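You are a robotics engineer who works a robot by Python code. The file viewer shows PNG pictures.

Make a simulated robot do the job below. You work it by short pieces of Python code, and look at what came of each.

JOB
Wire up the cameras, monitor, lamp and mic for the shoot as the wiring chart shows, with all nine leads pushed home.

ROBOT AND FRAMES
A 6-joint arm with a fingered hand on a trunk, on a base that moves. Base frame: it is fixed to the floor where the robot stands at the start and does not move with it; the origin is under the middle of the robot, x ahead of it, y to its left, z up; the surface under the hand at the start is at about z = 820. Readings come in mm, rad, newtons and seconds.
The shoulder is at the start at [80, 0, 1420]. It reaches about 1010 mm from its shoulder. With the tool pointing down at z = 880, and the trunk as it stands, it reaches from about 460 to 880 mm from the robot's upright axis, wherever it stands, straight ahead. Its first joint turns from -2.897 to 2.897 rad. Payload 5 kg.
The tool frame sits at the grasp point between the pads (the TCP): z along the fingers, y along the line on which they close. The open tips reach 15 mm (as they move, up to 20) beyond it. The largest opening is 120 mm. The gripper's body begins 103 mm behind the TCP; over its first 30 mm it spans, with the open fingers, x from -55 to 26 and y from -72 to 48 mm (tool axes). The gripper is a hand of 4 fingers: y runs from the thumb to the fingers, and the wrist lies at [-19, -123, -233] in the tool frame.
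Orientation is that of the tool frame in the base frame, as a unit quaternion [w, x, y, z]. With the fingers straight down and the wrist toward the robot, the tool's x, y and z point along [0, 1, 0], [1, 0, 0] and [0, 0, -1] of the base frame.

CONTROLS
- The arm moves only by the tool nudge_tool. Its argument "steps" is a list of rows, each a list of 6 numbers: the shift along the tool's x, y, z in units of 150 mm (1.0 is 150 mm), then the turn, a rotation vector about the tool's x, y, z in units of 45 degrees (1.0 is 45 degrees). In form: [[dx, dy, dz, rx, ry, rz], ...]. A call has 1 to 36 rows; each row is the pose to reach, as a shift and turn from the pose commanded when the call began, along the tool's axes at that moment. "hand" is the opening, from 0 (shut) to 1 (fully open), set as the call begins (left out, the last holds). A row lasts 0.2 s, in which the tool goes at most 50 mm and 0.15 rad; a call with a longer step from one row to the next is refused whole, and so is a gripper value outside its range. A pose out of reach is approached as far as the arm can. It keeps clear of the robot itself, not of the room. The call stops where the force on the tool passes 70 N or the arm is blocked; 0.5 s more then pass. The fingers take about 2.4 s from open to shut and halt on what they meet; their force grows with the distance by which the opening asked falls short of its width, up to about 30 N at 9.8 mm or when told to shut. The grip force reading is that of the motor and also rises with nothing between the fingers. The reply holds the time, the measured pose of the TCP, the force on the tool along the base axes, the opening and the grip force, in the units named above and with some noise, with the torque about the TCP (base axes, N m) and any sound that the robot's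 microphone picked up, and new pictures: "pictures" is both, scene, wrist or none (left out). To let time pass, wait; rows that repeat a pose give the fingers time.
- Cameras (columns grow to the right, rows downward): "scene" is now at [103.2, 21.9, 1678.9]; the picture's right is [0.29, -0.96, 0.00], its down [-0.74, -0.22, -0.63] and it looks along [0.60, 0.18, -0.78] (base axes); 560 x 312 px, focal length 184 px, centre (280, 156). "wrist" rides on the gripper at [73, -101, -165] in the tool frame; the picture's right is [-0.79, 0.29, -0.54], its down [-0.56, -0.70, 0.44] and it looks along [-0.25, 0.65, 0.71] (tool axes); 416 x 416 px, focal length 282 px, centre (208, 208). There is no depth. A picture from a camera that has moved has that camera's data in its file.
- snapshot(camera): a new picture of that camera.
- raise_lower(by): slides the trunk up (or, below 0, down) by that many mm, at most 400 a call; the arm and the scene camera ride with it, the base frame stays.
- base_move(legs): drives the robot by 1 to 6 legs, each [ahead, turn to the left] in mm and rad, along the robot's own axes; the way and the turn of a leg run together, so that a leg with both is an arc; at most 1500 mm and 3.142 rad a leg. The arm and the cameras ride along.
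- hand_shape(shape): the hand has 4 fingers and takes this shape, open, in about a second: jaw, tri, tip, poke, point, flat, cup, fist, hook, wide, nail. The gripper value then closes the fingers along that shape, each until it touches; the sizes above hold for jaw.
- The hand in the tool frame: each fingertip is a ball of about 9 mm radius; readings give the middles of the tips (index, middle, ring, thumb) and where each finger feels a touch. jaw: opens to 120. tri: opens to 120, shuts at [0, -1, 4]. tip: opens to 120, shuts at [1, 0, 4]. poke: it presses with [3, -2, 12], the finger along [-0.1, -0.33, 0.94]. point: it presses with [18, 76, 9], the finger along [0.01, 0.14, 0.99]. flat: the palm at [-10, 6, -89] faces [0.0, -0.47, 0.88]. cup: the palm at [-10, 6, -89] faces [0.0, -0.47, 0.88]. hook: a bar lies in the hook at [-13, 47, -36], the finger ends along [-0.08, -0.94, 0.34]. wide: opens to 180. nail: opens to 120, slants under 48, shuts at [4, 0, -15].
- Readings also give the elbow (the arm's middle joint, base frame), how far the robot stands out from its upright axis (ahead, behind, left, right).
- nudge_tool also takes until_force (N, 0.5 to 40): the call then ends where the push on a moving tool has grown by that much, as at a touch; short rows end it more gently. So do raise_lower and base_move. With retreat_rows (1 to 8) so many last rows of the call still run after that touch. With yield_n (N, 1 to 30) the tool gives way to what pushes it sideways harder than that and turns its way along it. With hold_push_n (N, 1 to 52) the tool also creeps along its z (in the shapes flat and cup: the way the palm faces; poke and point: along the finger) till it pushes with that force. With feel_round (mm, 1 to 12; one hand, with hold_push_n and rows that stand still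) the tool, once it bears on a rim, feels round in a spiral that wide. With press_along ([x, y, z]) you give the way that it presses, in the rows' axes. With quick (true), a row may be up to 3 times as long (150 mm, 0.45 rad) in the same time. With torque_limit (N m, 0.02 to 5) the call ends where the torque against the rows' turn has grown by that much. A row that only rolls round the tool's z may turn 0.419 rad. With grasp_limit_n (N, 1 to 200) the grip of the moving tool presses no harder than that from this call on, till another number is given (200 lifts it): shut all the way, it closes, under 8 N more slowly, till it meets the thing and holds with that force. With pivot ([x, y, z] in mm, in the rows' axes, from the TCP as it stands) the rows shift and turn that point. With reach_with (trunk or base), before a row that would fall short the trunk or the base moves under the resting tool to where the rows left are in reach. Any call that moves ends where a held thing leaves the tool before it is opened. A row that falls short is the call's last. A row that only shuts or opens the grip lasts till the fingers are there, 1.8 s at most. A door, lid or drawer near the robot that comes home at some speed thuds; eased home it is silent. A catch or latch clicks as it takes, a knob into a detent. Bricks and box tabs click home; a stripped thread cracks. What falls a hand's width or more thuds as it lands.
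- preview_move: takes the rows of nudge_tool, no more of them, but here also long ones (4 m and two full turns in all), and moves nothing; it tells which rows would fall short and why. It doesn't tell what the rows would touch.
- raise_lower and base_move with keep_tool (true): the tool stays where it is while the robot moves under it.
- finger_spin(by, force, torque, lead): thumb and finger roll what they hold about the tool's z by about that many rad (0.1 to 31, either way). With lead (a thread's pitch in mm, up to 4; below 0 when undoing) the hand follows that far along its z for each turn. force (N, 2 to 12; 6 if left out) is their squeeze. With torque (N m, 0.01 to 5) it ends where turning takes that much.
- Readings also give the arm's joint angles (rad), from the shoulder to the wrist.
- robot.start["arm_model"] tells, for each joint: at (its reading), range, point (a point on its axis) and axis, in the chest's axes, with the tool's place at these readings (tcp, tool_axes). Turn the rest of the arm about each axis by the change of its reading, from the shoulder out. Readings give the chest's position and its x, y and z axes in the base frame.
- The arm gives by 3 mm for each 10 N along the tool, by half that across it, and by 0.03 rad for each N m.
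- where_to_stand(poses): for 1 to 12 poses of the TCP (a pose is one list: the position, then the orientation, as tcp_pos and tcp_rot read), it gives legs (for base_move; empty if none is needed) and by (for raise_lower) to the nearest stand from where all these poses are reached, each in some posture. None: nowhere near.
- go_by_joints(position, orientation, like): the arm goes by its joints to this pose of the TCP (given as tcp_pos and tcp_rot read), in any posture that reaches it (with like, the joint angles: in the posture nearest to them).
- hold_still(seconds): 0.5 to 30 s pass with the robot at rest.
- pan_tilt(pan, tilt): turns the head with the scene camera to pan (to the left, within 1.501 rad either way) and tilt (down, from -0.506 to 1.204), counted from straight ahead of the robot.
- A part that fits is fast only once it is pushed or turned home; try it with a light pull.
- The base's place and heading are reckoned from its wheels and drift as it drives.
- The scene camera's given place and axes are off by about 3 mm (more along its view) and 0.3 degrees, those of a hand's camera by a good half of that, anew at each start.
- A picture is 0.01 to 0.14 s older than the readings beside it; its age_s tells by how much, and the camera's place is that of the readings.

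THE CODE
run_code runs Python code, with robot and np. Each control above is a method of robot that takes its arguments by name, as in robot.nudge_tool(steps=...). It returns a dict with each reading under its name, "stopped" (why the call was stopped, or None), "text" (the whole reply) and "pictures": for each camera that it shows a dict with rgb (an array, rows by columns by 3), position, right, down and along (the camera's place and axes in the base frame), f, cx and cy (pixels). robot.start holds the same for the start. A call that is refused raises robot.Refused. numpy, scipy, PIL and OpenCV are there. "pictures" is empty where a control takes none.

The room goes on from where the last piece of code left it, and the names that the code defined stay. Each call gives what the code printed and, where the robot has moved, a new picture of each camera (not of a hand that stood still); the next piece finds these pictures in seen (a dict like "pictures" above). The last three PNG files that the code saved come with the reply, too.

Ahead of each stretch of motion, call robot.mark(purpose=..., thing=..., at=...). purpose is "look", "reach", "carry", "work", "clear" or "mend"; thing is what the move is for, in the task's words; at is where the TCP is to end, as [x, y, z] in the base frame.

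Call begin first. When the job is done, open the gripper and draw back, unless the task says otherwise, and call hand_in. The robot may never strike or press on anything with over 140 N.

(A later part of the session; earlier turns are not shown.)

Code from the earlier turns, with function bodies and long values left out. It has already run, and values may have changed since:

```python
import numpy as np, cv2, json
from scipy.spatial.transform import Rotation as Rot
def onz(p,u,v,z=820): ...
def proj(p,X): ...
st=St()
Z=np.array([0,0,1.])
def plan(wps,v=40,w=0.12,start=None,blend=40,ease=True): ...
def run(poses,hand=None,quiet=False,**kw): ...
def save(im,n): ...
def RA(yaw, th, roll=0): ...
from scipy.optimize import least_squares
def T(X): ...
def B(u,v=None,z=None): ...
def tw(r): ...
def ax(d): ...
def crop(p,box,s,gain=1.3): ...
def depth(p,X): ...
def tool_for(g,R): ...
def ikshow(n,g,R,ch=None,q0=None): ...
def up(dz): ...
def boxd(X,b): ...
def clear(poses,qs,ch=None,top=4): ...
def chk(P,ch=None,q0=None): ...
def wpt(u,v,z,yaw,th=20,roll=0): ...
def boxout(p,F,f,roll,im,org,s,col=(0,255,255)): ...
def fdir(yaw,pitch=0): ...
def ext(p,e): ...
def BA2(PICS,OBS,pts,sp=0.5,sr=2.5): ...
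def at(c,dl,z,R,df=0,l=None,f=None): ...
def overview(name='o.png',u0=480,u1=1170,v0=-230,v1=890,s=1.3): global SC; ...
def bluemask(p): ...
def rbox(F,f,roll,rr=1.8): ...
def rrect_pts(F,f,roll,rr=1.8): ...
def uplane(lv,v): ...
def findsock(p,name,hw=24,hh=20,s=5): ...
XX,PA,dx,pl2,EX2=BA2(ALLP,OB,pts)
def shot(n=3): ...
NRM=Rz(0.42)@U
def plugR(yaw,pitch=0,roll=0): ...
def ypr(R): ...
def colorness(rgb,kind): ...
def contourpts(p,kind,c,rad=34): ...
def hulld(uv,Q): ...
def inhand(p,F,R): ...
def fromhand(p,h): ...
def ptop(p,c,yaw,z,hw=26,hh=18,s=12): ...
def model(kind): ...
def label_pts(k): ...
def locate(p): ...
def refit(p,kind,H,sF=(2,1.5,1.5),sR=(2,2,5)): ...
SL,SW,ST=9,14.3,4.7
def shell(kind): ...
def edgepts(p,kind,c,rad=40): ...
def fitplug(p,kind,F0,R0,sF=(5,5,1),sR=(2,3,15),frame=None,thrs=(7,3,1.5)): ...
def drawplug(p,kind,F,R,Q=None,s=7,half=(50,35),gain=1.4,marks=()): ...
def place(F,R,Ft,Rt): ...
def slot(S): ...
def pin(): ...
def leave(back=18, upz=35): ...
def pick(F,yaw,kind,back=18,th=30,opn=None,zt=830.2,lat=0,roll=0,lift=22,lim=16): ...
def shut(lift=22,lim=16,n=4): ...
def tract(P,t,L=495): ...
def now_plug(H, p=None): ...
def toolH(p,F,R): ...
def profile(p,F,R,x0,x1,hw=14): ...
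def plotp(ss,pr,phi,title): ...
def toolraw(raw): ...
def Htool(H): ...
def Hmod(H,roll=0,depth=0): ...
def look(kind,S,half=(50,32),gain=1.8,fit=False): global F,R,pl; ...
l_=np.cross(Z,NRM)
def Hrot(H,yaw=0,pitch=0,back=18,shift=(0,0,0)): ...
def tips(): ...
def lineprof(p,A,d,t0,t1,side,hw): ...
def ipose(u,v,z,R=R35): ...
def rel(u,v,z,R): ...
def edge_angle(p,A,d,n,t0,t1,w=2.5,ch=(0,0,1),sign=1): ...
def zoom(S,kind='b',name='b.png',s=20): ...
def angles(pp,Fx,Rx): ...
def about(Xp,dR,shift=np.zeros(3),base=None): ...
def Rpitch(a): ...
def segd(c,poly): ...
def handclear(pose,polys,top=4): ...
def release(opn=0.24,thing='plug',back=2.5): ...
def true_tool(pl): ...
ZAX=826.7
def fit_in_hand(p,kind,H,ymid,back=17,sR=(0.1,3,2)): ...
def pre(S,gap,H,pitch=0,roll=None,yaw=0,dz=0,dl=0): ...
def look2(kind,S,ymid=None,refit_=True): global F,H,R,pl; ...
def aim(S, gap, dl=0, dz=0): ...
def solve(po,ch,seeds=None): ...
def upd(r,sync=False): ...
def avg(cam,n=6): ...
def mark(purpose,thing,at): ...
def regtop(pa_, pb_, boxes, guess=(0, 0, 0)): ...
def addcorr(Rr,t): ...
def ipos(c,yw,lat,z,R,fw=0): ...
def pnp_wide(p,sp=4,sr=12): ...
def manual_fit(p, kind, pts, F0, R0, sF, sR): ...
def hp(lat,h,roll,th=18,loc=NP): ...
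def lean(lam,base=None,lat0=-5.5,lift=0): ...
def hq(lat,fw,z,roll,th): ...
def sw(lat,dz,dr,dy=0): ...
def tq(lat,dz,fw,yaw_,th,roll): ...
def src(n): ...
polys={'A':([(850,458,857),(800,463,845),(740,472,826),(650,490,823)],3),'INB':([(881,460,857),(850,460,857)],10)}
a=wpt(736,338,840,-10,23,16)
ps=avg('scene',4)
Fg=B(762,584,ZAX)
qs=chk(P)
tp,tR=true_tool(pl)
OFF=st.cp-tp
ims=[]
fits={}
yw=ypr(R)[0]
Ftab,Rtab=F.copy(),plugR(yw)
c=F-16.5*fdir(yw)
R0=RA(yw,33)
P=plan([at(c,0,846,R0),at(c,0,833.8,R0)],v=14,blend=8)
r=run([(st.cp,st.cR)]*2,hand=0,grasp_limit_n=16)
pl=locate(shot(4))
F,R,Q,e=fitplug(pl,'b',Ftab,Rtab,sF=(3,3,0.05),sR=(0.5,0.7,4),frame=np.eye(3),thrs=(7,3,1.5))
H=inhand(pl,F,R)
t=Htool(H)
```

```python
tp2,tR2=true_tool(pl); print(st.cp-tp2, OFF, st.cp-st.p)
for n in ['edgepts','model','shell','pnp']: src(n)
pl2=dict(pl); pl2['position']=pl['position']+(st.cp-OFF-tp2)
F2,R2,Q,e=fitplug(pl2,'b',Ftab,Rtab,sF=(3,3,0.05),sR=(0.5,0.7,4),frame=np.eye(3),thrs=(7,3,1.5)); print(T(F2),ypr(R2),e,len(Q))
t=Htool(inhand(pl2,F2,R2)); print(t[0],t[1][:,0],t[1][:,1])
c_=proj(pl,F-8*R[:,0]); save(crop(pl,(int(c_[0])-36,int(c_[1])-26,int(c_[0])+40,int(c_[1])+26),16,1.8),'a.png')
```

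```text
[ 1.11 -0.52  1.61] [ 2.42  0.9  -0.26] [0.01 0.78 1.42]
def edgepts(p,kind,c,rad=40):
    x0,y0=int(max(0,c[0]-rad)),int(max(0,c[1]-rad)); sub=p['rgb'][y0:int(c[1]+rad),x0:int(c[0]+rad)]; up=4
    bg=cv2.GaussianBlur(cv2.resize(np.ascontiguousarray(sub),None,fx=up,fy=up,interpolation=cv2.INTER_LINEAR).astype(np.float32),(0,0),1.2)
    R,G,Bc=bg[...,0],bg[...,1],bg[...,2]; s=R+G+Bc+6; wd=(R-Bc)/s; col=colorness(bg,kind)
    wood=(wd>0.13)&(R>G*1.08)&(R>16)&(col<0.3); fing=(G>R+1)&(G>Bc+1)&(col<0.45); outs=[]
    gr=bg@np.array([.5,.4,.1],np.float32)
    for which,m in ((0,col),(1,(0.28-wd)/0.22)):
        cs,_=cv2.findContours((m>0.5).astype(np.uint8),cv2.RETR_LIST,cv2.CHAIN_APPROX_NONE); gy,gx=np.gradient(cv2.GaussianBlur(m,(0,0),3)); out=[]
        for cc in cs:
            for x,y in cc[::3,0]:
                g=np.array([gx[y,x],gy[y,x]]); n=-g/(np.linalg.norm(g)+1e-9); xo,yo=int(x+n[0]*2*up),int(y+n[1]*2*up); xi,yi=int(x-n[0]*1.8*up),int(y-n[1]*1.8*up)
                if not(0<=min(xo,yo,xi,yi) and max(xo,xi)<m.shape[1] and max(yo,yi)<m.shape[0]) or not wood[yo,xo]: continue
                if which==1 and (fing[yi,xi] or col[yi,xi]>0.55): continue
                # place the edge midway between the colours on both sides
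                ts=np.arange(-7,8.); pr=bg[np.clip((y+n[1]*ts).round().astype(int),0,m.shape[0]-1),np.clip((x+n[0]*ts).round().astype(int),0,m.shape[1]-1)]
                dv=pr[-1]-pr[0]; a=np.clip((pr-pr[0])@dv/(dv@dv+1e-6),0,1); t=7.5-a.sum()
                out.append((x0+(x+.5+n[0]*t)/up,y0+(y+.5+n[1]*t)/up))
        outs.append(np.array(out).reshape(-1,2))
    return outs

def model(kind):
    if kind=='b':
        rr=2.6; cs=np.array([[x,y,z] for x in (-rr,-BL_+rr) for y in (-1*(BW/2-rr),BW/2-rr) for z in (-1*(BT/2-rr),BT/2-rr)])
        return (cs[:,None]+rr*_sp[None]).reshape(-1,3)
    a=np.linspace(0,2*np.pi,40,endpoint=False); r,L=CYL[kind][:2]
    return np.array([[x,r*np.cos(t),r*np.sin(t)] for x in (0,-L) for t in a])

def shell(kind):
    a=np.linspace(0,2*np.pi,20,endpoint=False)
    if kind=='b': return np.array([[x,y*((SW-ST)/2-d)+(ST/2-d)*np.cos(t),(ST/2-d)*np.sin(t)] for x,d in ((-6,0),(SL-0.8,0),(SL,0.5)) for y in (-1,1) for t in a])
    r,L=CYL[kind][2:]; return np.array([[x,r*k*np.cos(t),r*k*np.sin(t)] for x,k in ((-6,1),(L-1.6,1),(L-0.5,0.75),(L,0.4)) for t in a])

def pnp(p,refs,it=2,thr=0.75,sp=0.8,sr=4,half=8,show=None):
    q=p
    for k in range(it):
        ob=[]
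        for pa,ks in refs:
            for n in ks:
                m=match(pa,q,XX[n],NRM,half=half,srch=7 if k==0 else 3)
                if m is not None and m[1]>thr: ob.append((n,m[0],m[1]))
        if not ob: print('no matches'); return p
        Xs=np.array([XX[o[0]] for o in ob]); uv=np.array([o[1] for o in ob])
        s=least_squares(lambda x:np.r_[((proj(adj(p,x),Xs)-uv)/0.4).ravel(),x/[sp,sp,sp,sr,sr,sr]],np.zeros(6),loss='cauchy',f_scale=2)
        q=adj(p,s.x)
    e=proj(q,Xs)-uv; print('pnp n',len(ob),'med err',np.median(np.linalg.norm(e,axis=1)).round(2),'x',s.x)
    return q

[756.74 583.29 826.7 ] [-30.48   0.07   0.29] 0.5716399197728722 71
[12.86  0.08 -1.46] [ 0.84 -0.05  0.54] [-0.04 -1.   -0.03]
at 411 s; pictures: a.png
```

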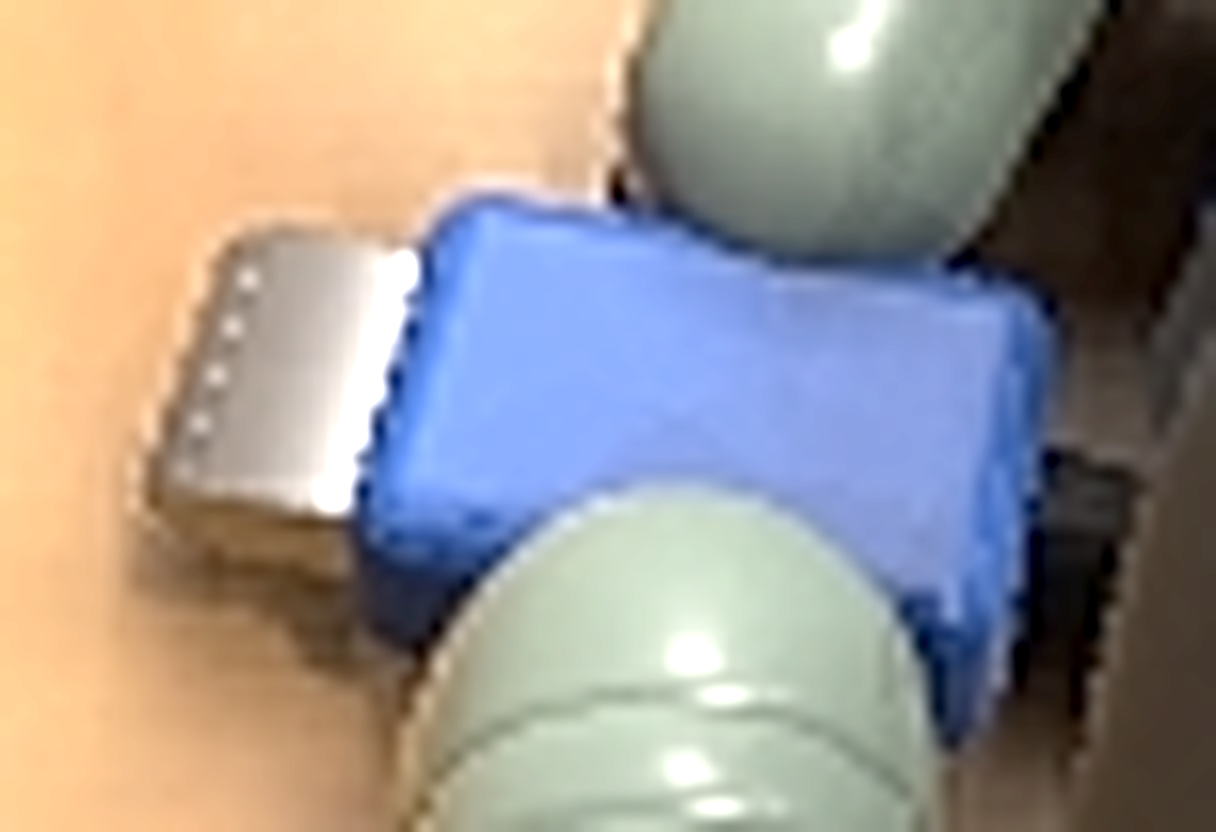

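```python
def manfit(p,o,s,Qb,Qs,F0,R0,sF=(3,3,0.05),sR=(1,0.7,4),frame=None,kind='b'):
    Qb=np.array(Qb,float).reshape(-1,2)/s+o; Qs=np.array(Qs,float).reshape(-1,2)/s+o; Ms=[model(kind),shell(kind)]; Fr=np.eye(3) if frame is None else frame
    pose=lambda x:(F0+Fr@x[:3],R0@Rot.from_rotvec(np.radians(x[3:])).as_matrix())
    def res(x):
        F,R=pose(x); return np.concatenate([hulld(proj(p,F+M@R.T),q)/0.5 for M,q in zip(Ms,(Qb,Qs)) if len(q)]+[x/np.r_[sF,sR]])
    s_=least_squares(res,np.zeros(6),loss='soft_l1'); print('res',(s_.fun[:-6]*0.5).round(1)); return pose(s_.x)
o=np.array([int(c_[0])-36,int(c_[1])-26])
Qb=[(480,195),(600,207),(960,265),(1020,282),(1055,330),(1040,420),(1003,660),(965,742),(425,232),(358,590),(375,632),(410,648)]
Qs=[(300,222),(390,236),(225,245),(185,350),(148,470),(165,515),(230,555),(330,583)]
F,R=manfit(pl,o,16,Qb,Qs,Ftab,Rtab); print(T(F),ypr(R))
H=inhand(pl,F,R); t=Htool(H); print(t[0],t[1][:,0],t[1][:,1],(t[0]-16.5*t[1][:,0]))
save(drawplug(pl,'b',F,R,None,s=12,half=(38,28),gain=1.8),'b.png')
S=XX['INA'] if 'INA' in XX else None; print(list(XX)[:60])
```

```text
res [-0.6 -0.3  0.  -0.1  0.2 -0.2  0.  -0.1  0.2 -0.2 -0.2 -0.5  1.   1.1
 -0.   0.   0.2 -0.1  1.4  2. ]
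[758.52 586.76 826.7 ] [-27.6    0.04  -0.36]
[13.42 -1.87 -3.32] [ 0.83 -0.1   0.54] [-0.08 -1.   -0.05] [ -0.35  -0.3  -12.27]
['12V', '15V', '5V', '9V', 'INA', 'INB', 'OUT', 'blackP', 'blackV', 'greyP', 'greyV', 'lamp', 'monP', 'monV', 'x0_160_955', 'x0_205_940', 'x0_215_886', 'x0_216_940', 'x0_240_873', 'x0_250_873', 'x0_90_955', 'x2_108_941', 'x2_112_874', 'x2_123_941', 'x2_124_874', 'x2_137_941', 'x2_166_912', 'x2_176_874', 'x2_188_874', 'x2_190_886', 'x2_84_912', 'x2_85_845', 'x2_91_953', '15V@7', '15V@-7', '12V@7', '12V@-7', 'lamp@7', 'lamp@-7', '9V@7', '9V@-7', '5V@7', '5V@-7', 'monP@7', 'monP@-7', 'monV@7', 'monV@-7', 'OUT@7', 'OUT@-7', 'INB@7', 'INB@-7', 'INA@7', 'INA@-7', 'greyV@7', 'greyV@-7', 'greyP@7', 'greyP@-7', 'blackP@7', 'blackP@-7', 'blackV@7']
at 411 s; pictures: b.png
```

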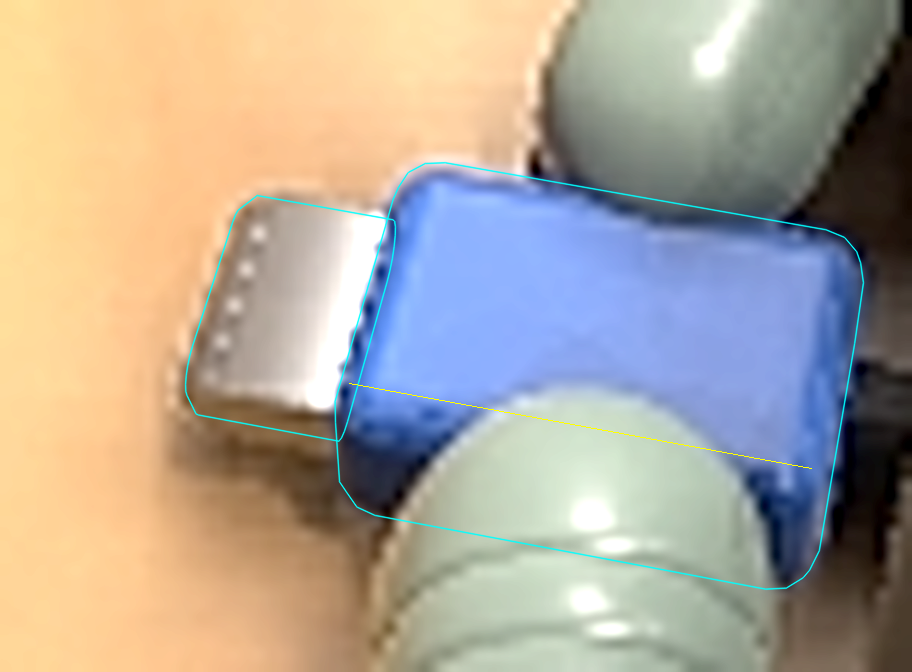

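```python
H=Hmod(H,0,-0.8)
S=XX['INA']; OFF=np.array([1.8,0.2,0.6])
e=pre(S,20,H); 
P=plan([(st.cp+22*Z,st.cR),(e[0]-22*NRM+8*Z+10*l_,e[1]),e],v=22,blend=20); qs=chk(P); print(handclear(P[-1],polys))
mark('carry','blue lead plug to SWITCHER IN A',e[0])
r=run(P)
look('b',S); zoom(S); tp,tR=true_tool(pl); OFF=st.cp-tp; print(OFF)
ps=avg('scene',3); save(crop(ps,(285,160,395,235),10,1.5),'c.png')
```

```text
n 8 worst 0.0 qend [-0.07, 0.22, 0.0, 1.54, -0.73, -1.37, 1.93] maxstep 0.11
clear [('ring', 'table', 13, 0), ('ringp', 'table', 16, 0), ('thk', 'table', 20, 0), ('dip', 'table', 23, 0)]
[(6, 'dip', 'INB'), (12, 'ringp', 'A'), (14, 'dip', 'A'), (19, 'pip', 'INB')]
clock: 413.0 | tcp_pos: [899.5, 423.1, 845.6] | contact_force: [0.5, -1.4, -0.8] | ft_torque: [-0.01, -0.03, 0.0] | width: 12.3 | finger_force: 16.2 | touch: [[2.9, 8.0, -11.8], -, -, [3.0, -10.4, -15.3]] | joint angles: [-0.065, 0.223, 0.0, 1.534, -0.735, -1.361, 1.93] | joints allow a turn about the tool's z of: [1.396, -1.222]
pnp n 34 med err 0.26 x [ 0.34 -0.66  0.83 -0.91  3.32 -0.54]
plug [862.3 519.1 855.7] [ 0.66 -0.38 -0.06] to go: along 20.0 left 1.3 up 1.6
[2.   1.58 2.17]
at 413 s; pictures: scene, wrist, a.png, b.png, c.png
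```

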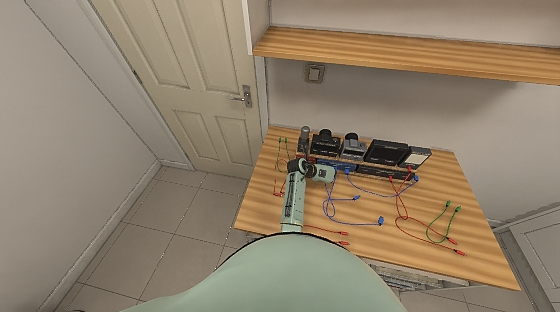

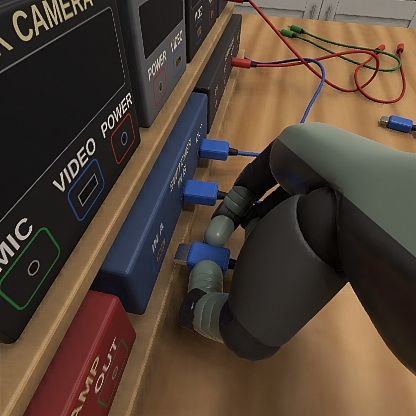

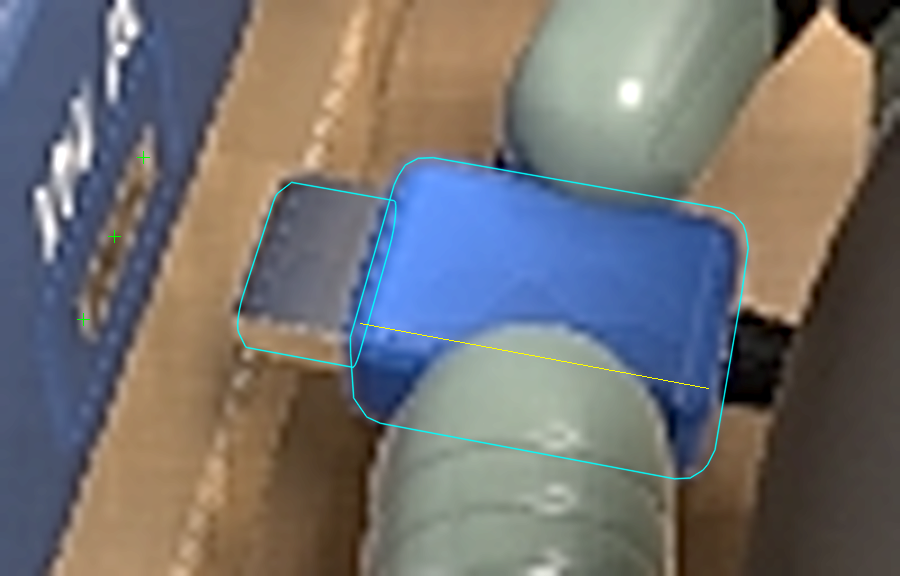

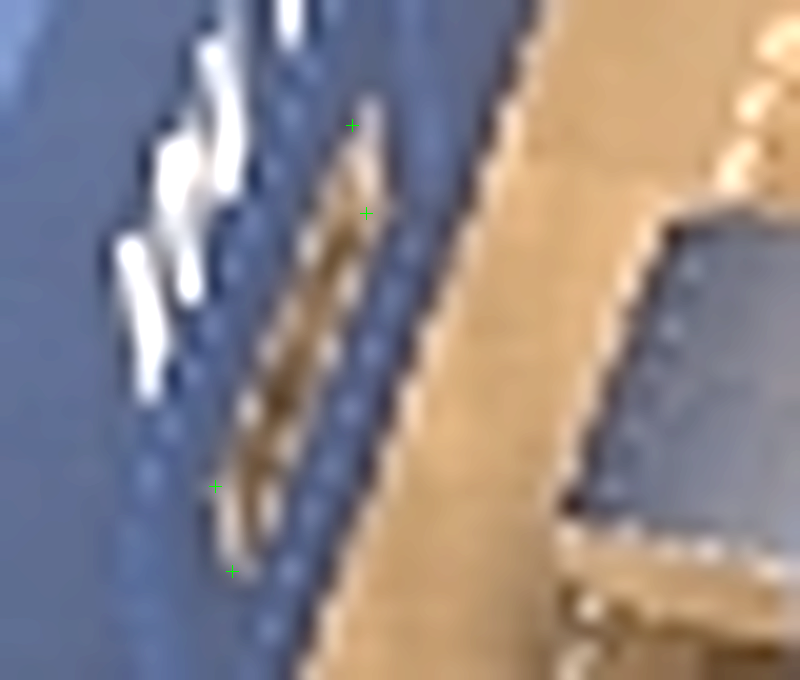

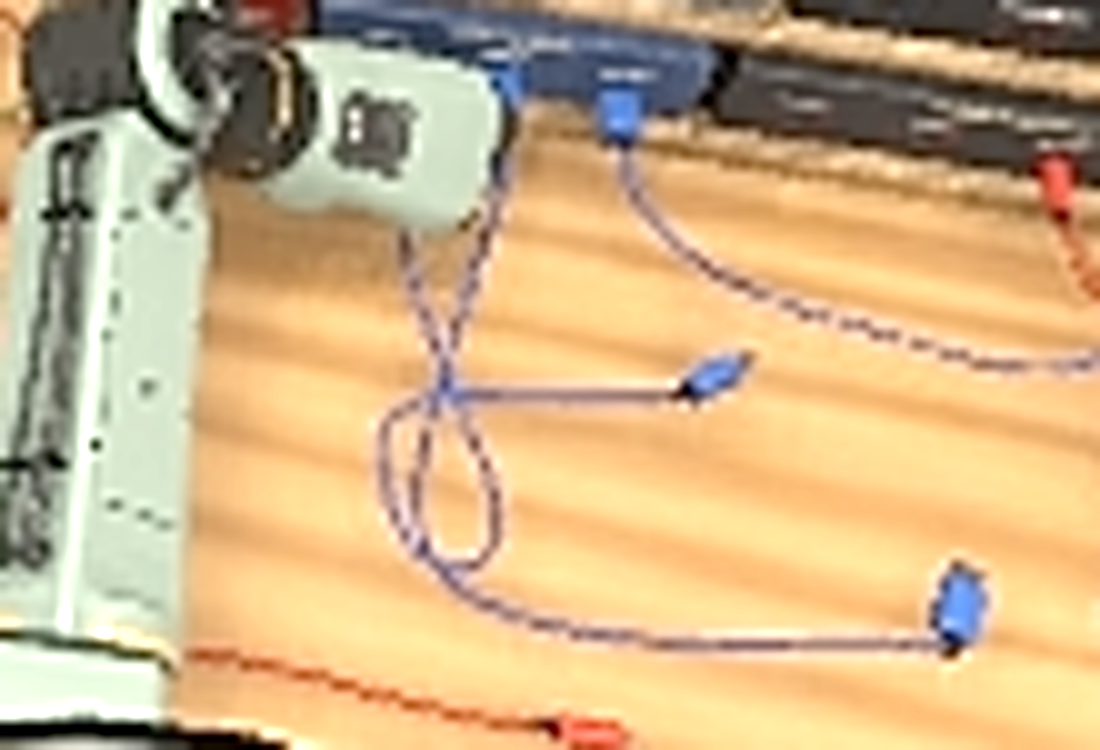

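```python
print(SW,ST,SL)
e=aim(S,12,dl=-0.2); mark('carry','blue lead plug to SWITCHER IN A',e[0])
r=run([((st.cp+e[0])/2+0.5*(e[0]-st.cp-((e[0]-st.cp)@NRM)*NRM),e[1]),e],quiet=True)
look('b',S); zoom(S)
```

```text
14.3 4.7 9
pnp n 34 med err 0.21 x [-0.45 -1.13  0.46 -2.1   3.57  3.26]
plug [869.  519.9 858.1] [0.14 0.11 0.04] to go: along 13.3 left 0.5 up -0.8
at 414 s; pictures: scene, wrist, a.png, b.png
```

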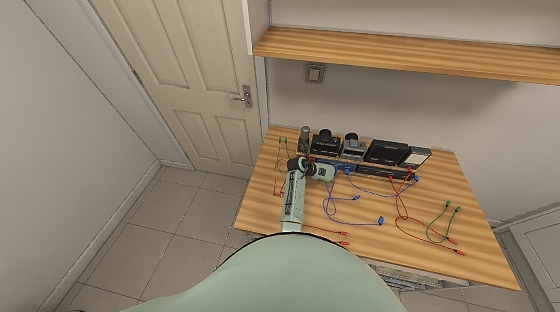

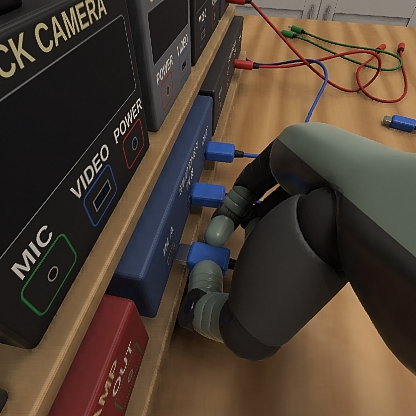

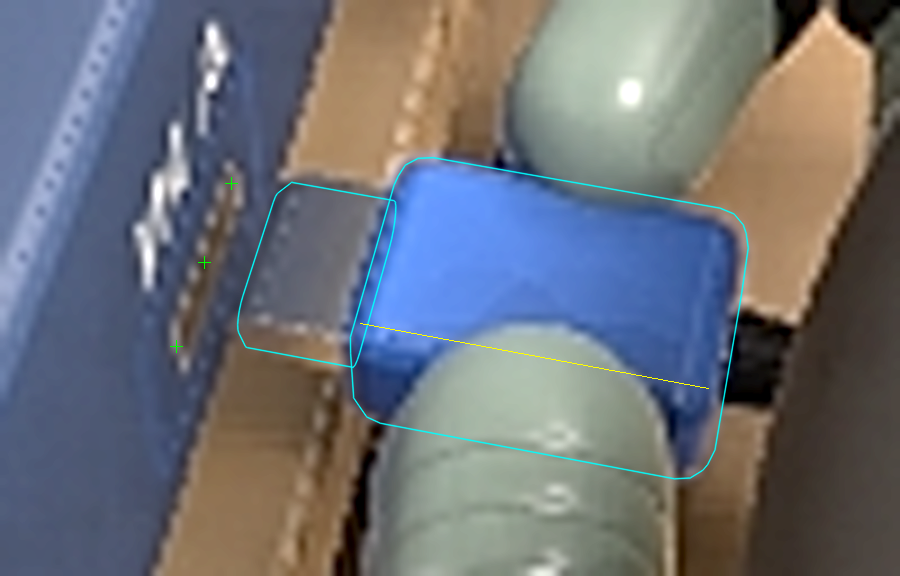

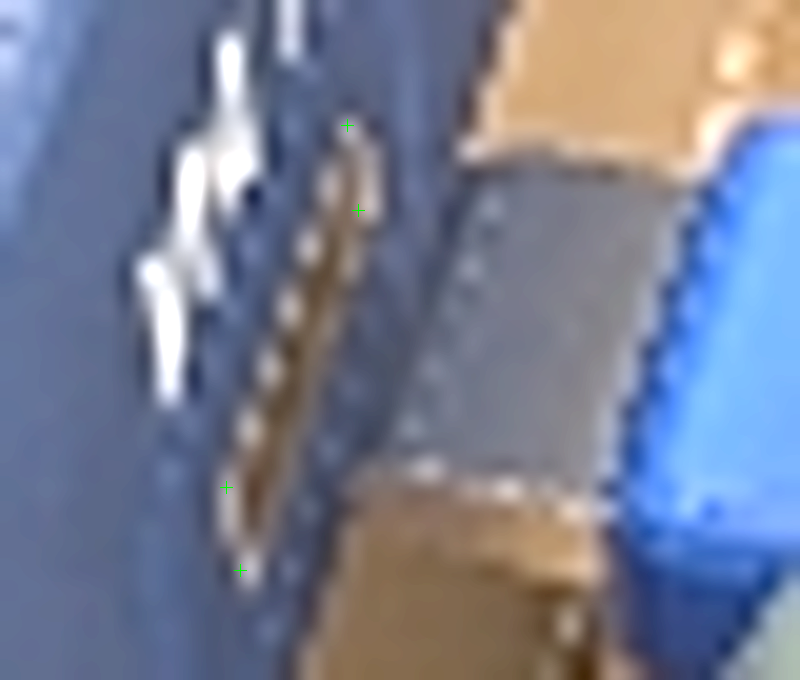

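```python
b0=st.cp+0.3*l_-0.5*Z; mark('work','push the blue plug into SWITCHER IN A',b0+13.3*NRM)
r=run([(b0+d*NRM,st.cR) for d in (2,4,6,8,9.5)],until_force=3.5)
look('b',S); zoom(S)
```

```text
STOPPED stopped in row 4: the force on the tool changed by as much as was asked; the commanded pose now lies on the row's line, as far along as the tool got
clock: 415.0 | tcp_pos: [911.8, 422.3, 848.1] | contact_force: [0.9, -0.2, 1.0] | ft_torque: [-0.01, 0.01, 0.01] | width: 12.3 | finger_force: 16.1 | touch: [[3.6, 8.3, -12.4], -, -, [1.8, -10.8, -14.7]] | joint angles: [-0.066, 0.251, 0.0, 1.497, -0.74, -1.356, 1.951] | joints allow a turn about the tool's z of: [1.396, -1.222] | stopped in row 4: the force on the tool changed by as much as was asked; the commanded pose now lies on the row's line, as far along as the tool got
pnp n 35 med err 0.25 x [-0.46 -0.33  1.21  0.55  4.89  0.97]
plug [874.  520.5 858.4] [0.18 0.12 0.05] to go: along 8.3 left -0.1 up -1.0
at 415 s; pictures: scene, wrist, a.png, b.png
```

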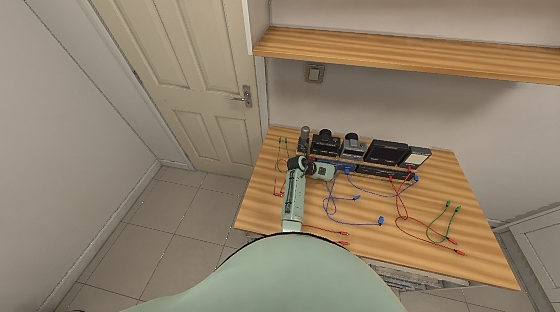

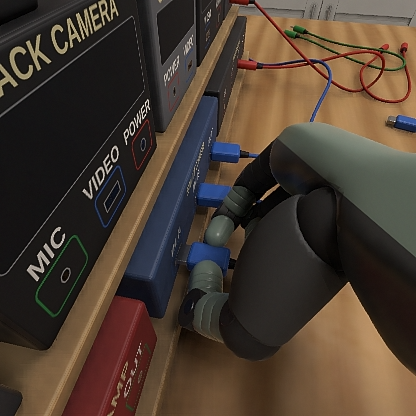

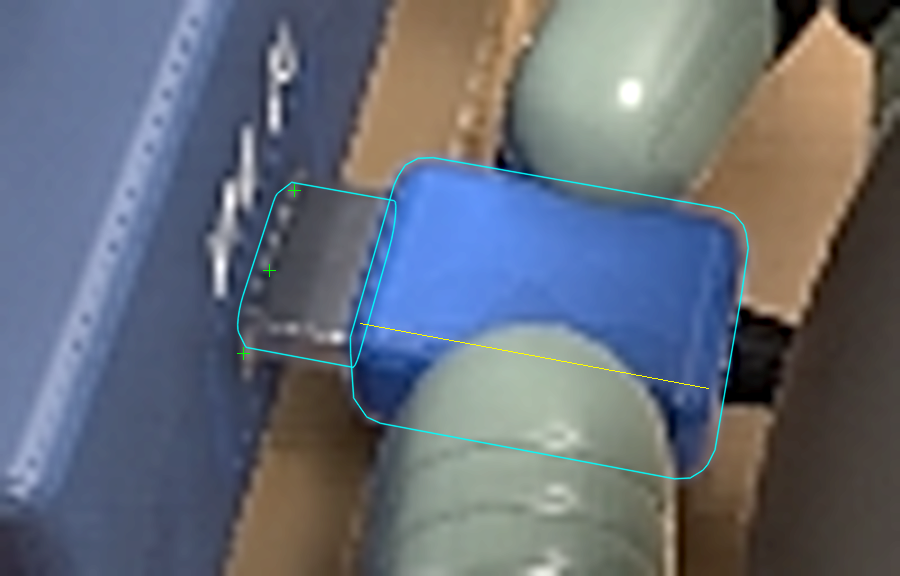

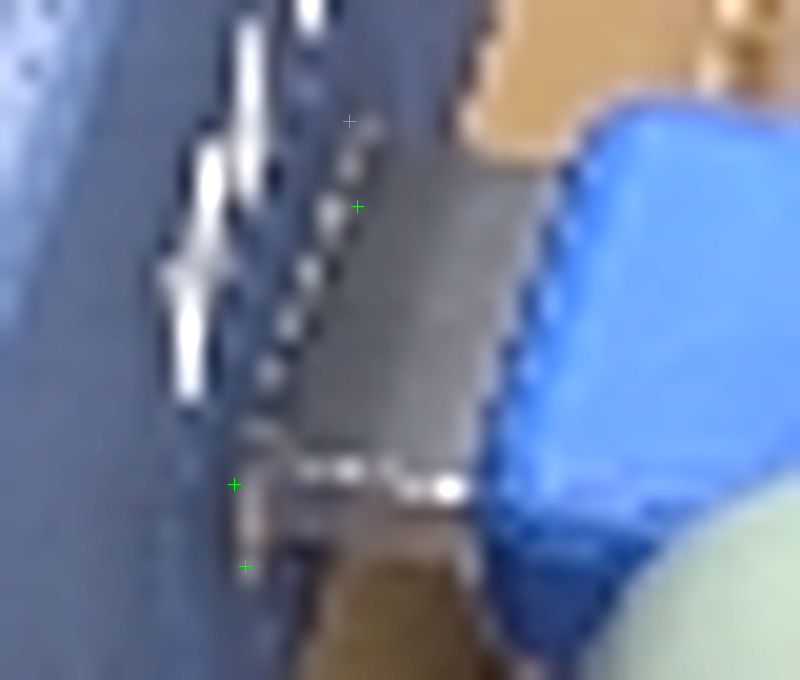

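```python
b0=st.cp-0.6*Z+0.1*l_
r=run([(b0+d*NRM,st.cR) for d in (0,1.5,3,4.5,6,7.5)],until_force=9)
look('b',S); zoom(S)
```

```text
STOPPED stopped in row 6: the force on the tool changed by as much as was asked; the commanded pose now lies on the row's line, as far along as the tool got
clock: 417.0 | tcp_pos: [914.7, 422.0, 845.8] | contact_force: [-2.0, 2.0, 0.4] | ft_torque: [-0.03, -0.02, 0.04] | width: 12.7 | finger_force: 16.3 | touch: [[3.0, 8.1, -13.4], -, -, [3.1, -10.3, -15.3]] | joint angles: [-0.066, 0.258, 0.0, 1.482, -0.742, -1.347, 1.957] | joints allow a turn about the tool's z of: [1.396, -1.222] | stopped in row 6: the force on the tool changed by as much as was asked; the commanded pose now lies on the row's line, as far along as the tool got
pnp n 30 med err 0.23 x [-0.15 -0.47  0.97 -1.8   4.62  1.23]
plug [876.2 520.5 856.3] [ 0.18  0.19 -0.06] to go: along 6.1 left -0.0 up 1.0
at 417 s; pictures: scene, wrist, a.png, b.png
```

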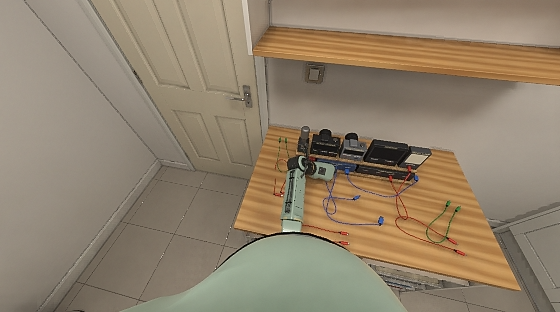

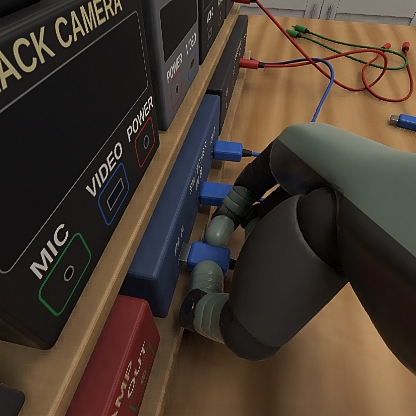

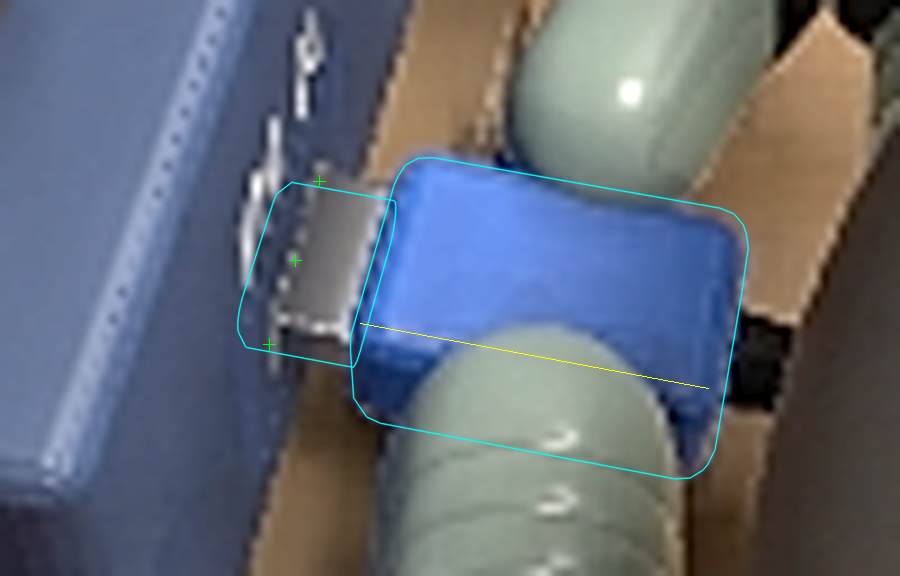

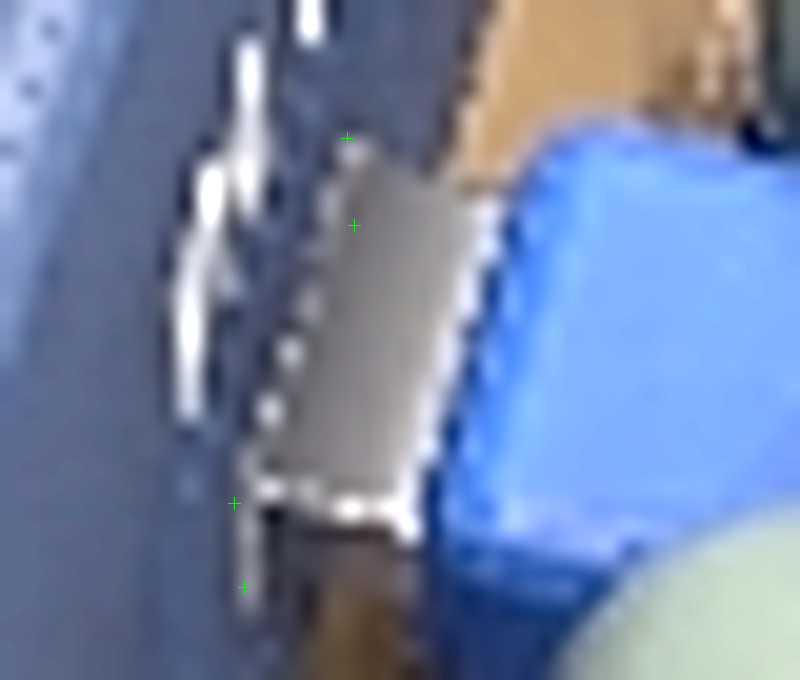

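```python
b0=st.cp+1.0*Z
r=run([(b0,st.cR)]*8,hand=0,hold_push_n=19,grasp_limit_n=200,press_along=ax(NRM)); print(r['text'][-300:] if 'sound' in r['text'] or 'snap' in r['text'] else '')
look('b',S); zoom(S)
```

```text
clock: 418.8 | tcp_pos: [920.5, 421.4, 847.5] | contact_force: [-15.9, 5.5, 1.7] | mean force: [-12.67, 3.67, 1.14] | ft_torque: [-0.02, -0.14, 0.0] | width: 12.6 | finger_force: 30.4 | touch: [[3.3, 7.8, -11.0], -, -, [1.4, -10.2, -11.9]] | joint angles: [-0.065, 0.281, 0.0, 1.452, -0.744, -1.346, 1.96] | joints allow a turn about the tool's z of: [1.396, -1.222] | heard: snap
runk travel left (down, up): [-674.0, 166.0]
robot x, y, heading: [237.9, 601.9, -0.11]
stands out: [710.0, 296.0, 338.0, 338.0]
chest position: [231.5, 600.7, 1394.1]
chest axes: [[0.9941, -0.1085, 0.002], [0.1085, 0.9941, -0.0005], [-0.0019, 0.0007, 1.0]]
head pan, tilt: [0.201, 0.901]
heard: snap
pnp n 24 med err 0.26 x [-0.08 -1.57 -0.01  1.05  2.71  2.62]
plug [882.9 520.5 857.7] [ 0.08  0.13 -0.01] to go: along -0.6 left 0.0 up -0.4
at 419 s; pictures: scene, wrist, a.png, b.png
```

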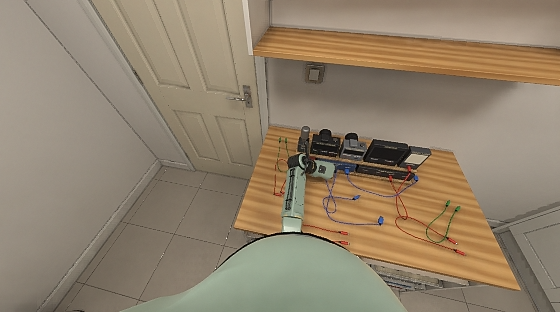

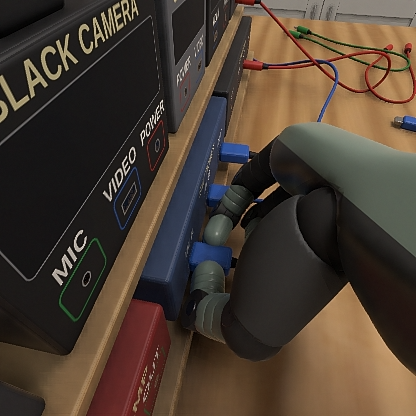

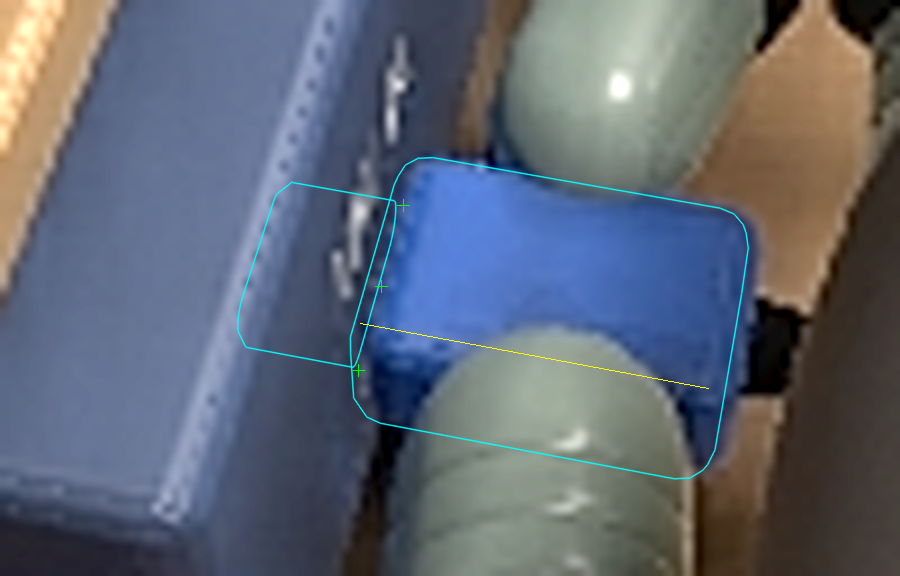

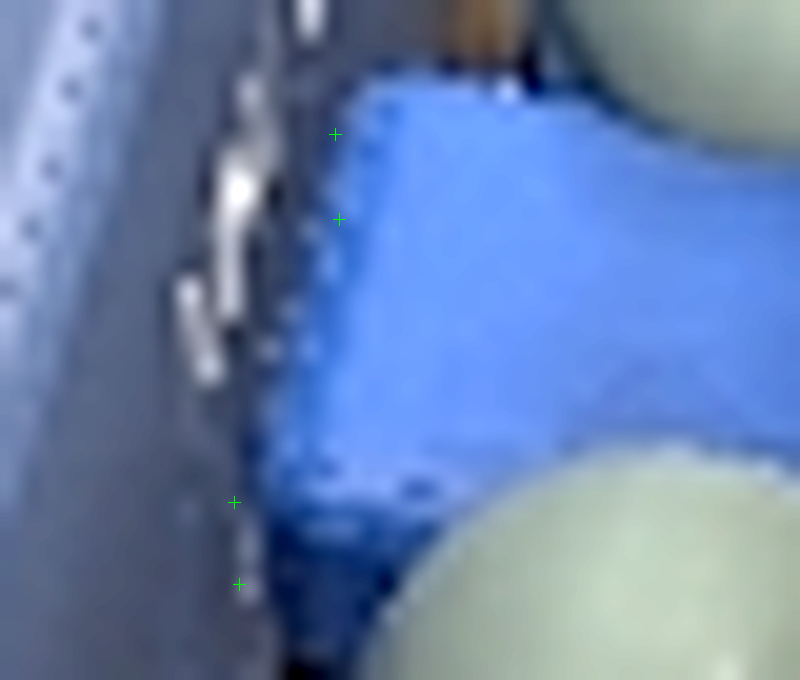

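```python
release(0.19,'blue plug in SWITCHER IN A')
e=wpt(738,345,885,-45,25)
P=plan([leave(20,38),wpt(790,450,925,-20,30),e],v=36); qs=chk(P); print(qs.min(0))
mark('reach','blue lead plug for GREY CAMERA VIDEO',e[0])
r=run(P[:2],quiet=True); r=run(P[2:],hand=0.24)
pl=locate(shot(4)); tp,tR=true_tool(pl); OFF=st.cp-tp; print(OFF)
save(crop(pl,(0,0,416,416),2.4,1.4),'a.png'); overview('c.png',540,950,200,750,2)
```

```text
n 9 worst 0.0 qend [0.22, 0.32, 0.0, 1.52, -0.79, -1.8, 2.08] maxstep 0.1
clear [('thk', 'low', 12, 0), ('dip', 'low', 21, 0), ('thk', 'shelfb', 30, 0), ('pip', 'low', 33, 0)]
[-0.07  0.22  0.    1.52 -0.79 -1.8   1.87]
clock: 424.2 | tcp_pos: [773.3, 259.1, 868.6] | contact_force: [-0.4, 0.3, -0.4] | ft_torque: [-0.03, 0.02, 0.01] | width: 28.4 | finger_force: 0.0 | joint angles: [0.222, 0.335, 0.0, 1.491, -0.778, -1.789, 2.086] | joints allow a turn about the tool's z of: [0.524, -4.363]
no matches
[-7.1   0.1   1.84]
at 424 s; pictures: scene, wrist, a.png, c.png
```

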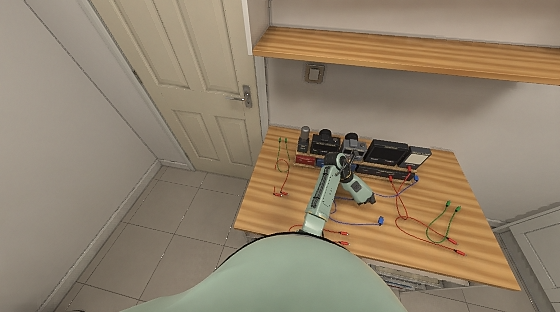

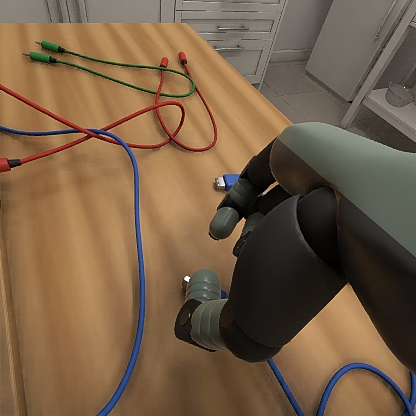

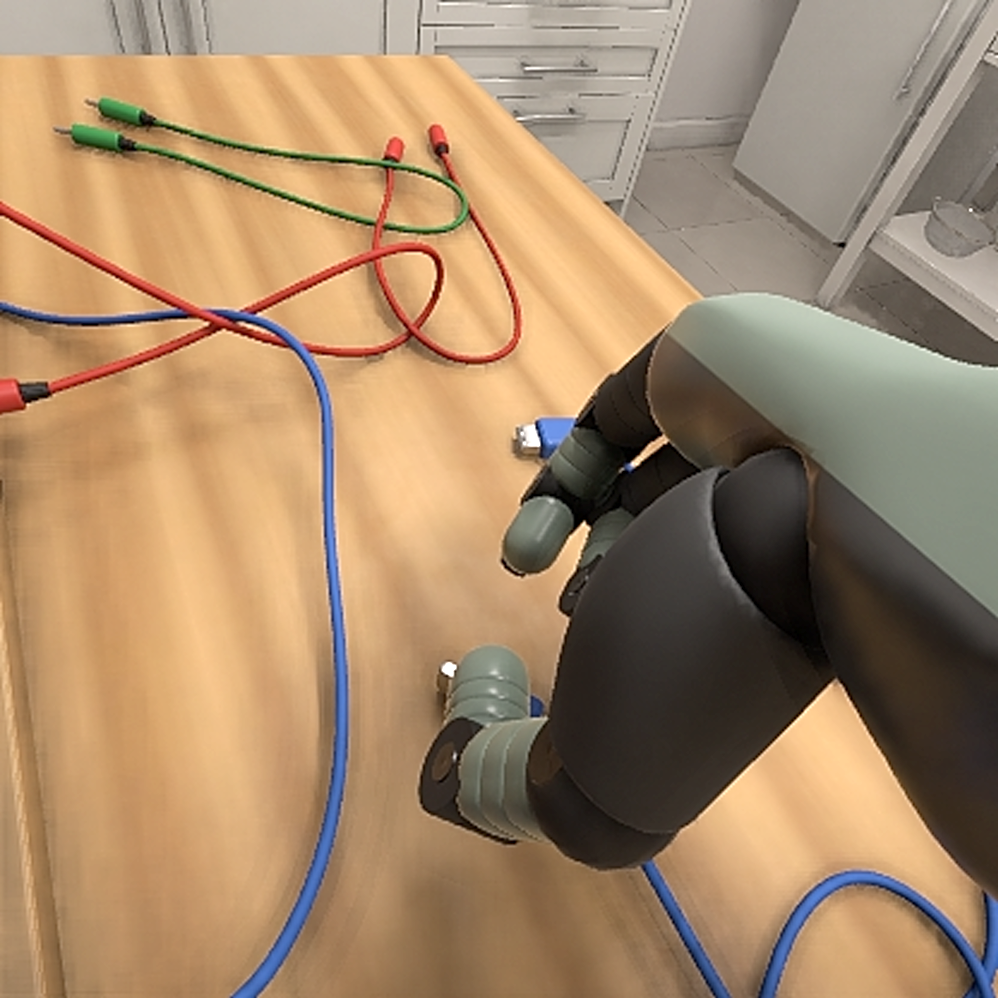

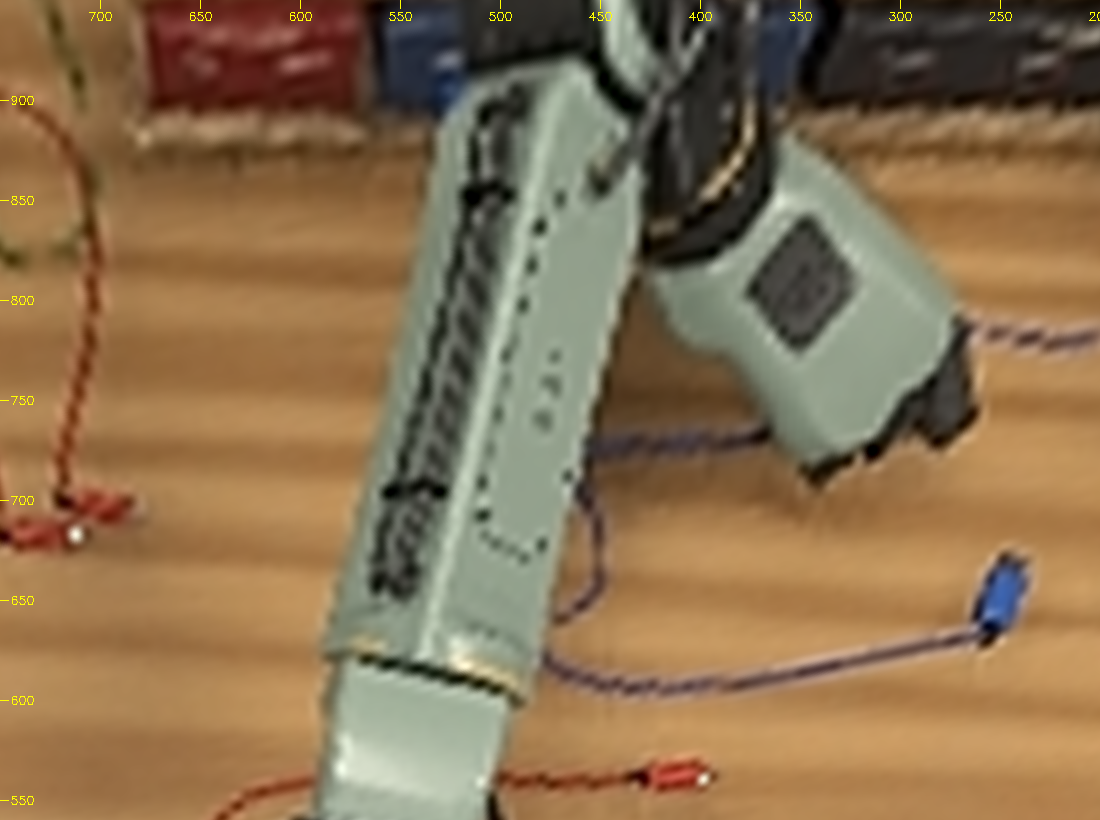

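```python
upd(r,True); OFF=np.zeros(3)
box=(318,180,362,222); s=24
im=crop(ps,box,s,1.3)
wp_=[(271,362),(285,386),(301,414),(321,414),(328,390),(342,372),(358,365),(378,370),(398,388),(414,407),(412,380)]
cols=[(255,0,0),(255,128,0),(255,255,0),(0,255,0),(0,255,128),(0,255,255),(0,128,255),(128,0,255),(255,0,255),(255,255,255),(0,0,0)]
for (x,y),col in zip(wp_,cols):
    for z in (823,843,863,883):
        X=onz(pl,x,y,z); q=(proj(ps,X)-box[:2])*s; cv2.circle(im,tuple(q.astype(int)),3 if z>823 else 6,col,-1 if z>823 else 1)
    print((x,y),T(onz(pl,x,y,823)).round(0),T(onz(pl,x,y,863)).round(0))
save(im,'a.png'); save(crop(pl,(256,336,416,416),7,1.8),'b.png')
```

```text
(271, 362) [721. 416. 823.] [738. 416. 863.]
(285, 386) [720. 433. 823.] [737. 430. 863.]
(301, 414) [720. 451. 823.] [737. 445. 863.]
(321, 414) [708. 458. 823.] [727. 450. 863.]
(328, 390) [693. 449. 823.] [715. 444. 863.]
(342, 372) [674. 446. 823.] [700. 441. 863.]
(358, 365) [659. 448. 823.] [687. 443. 863.]
(378, 370) [646. 458. 823.] [677. 451. 863.]
(398, 388) [642. 474. 823.] [673. 464. 863.]
(414, 407) [640. 487. 823.] [672. 475. 863.]
(412, 380) [626. 475. 823.] [660. 465. 863.]
at 424 s; pictures: a.png, b.png
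```

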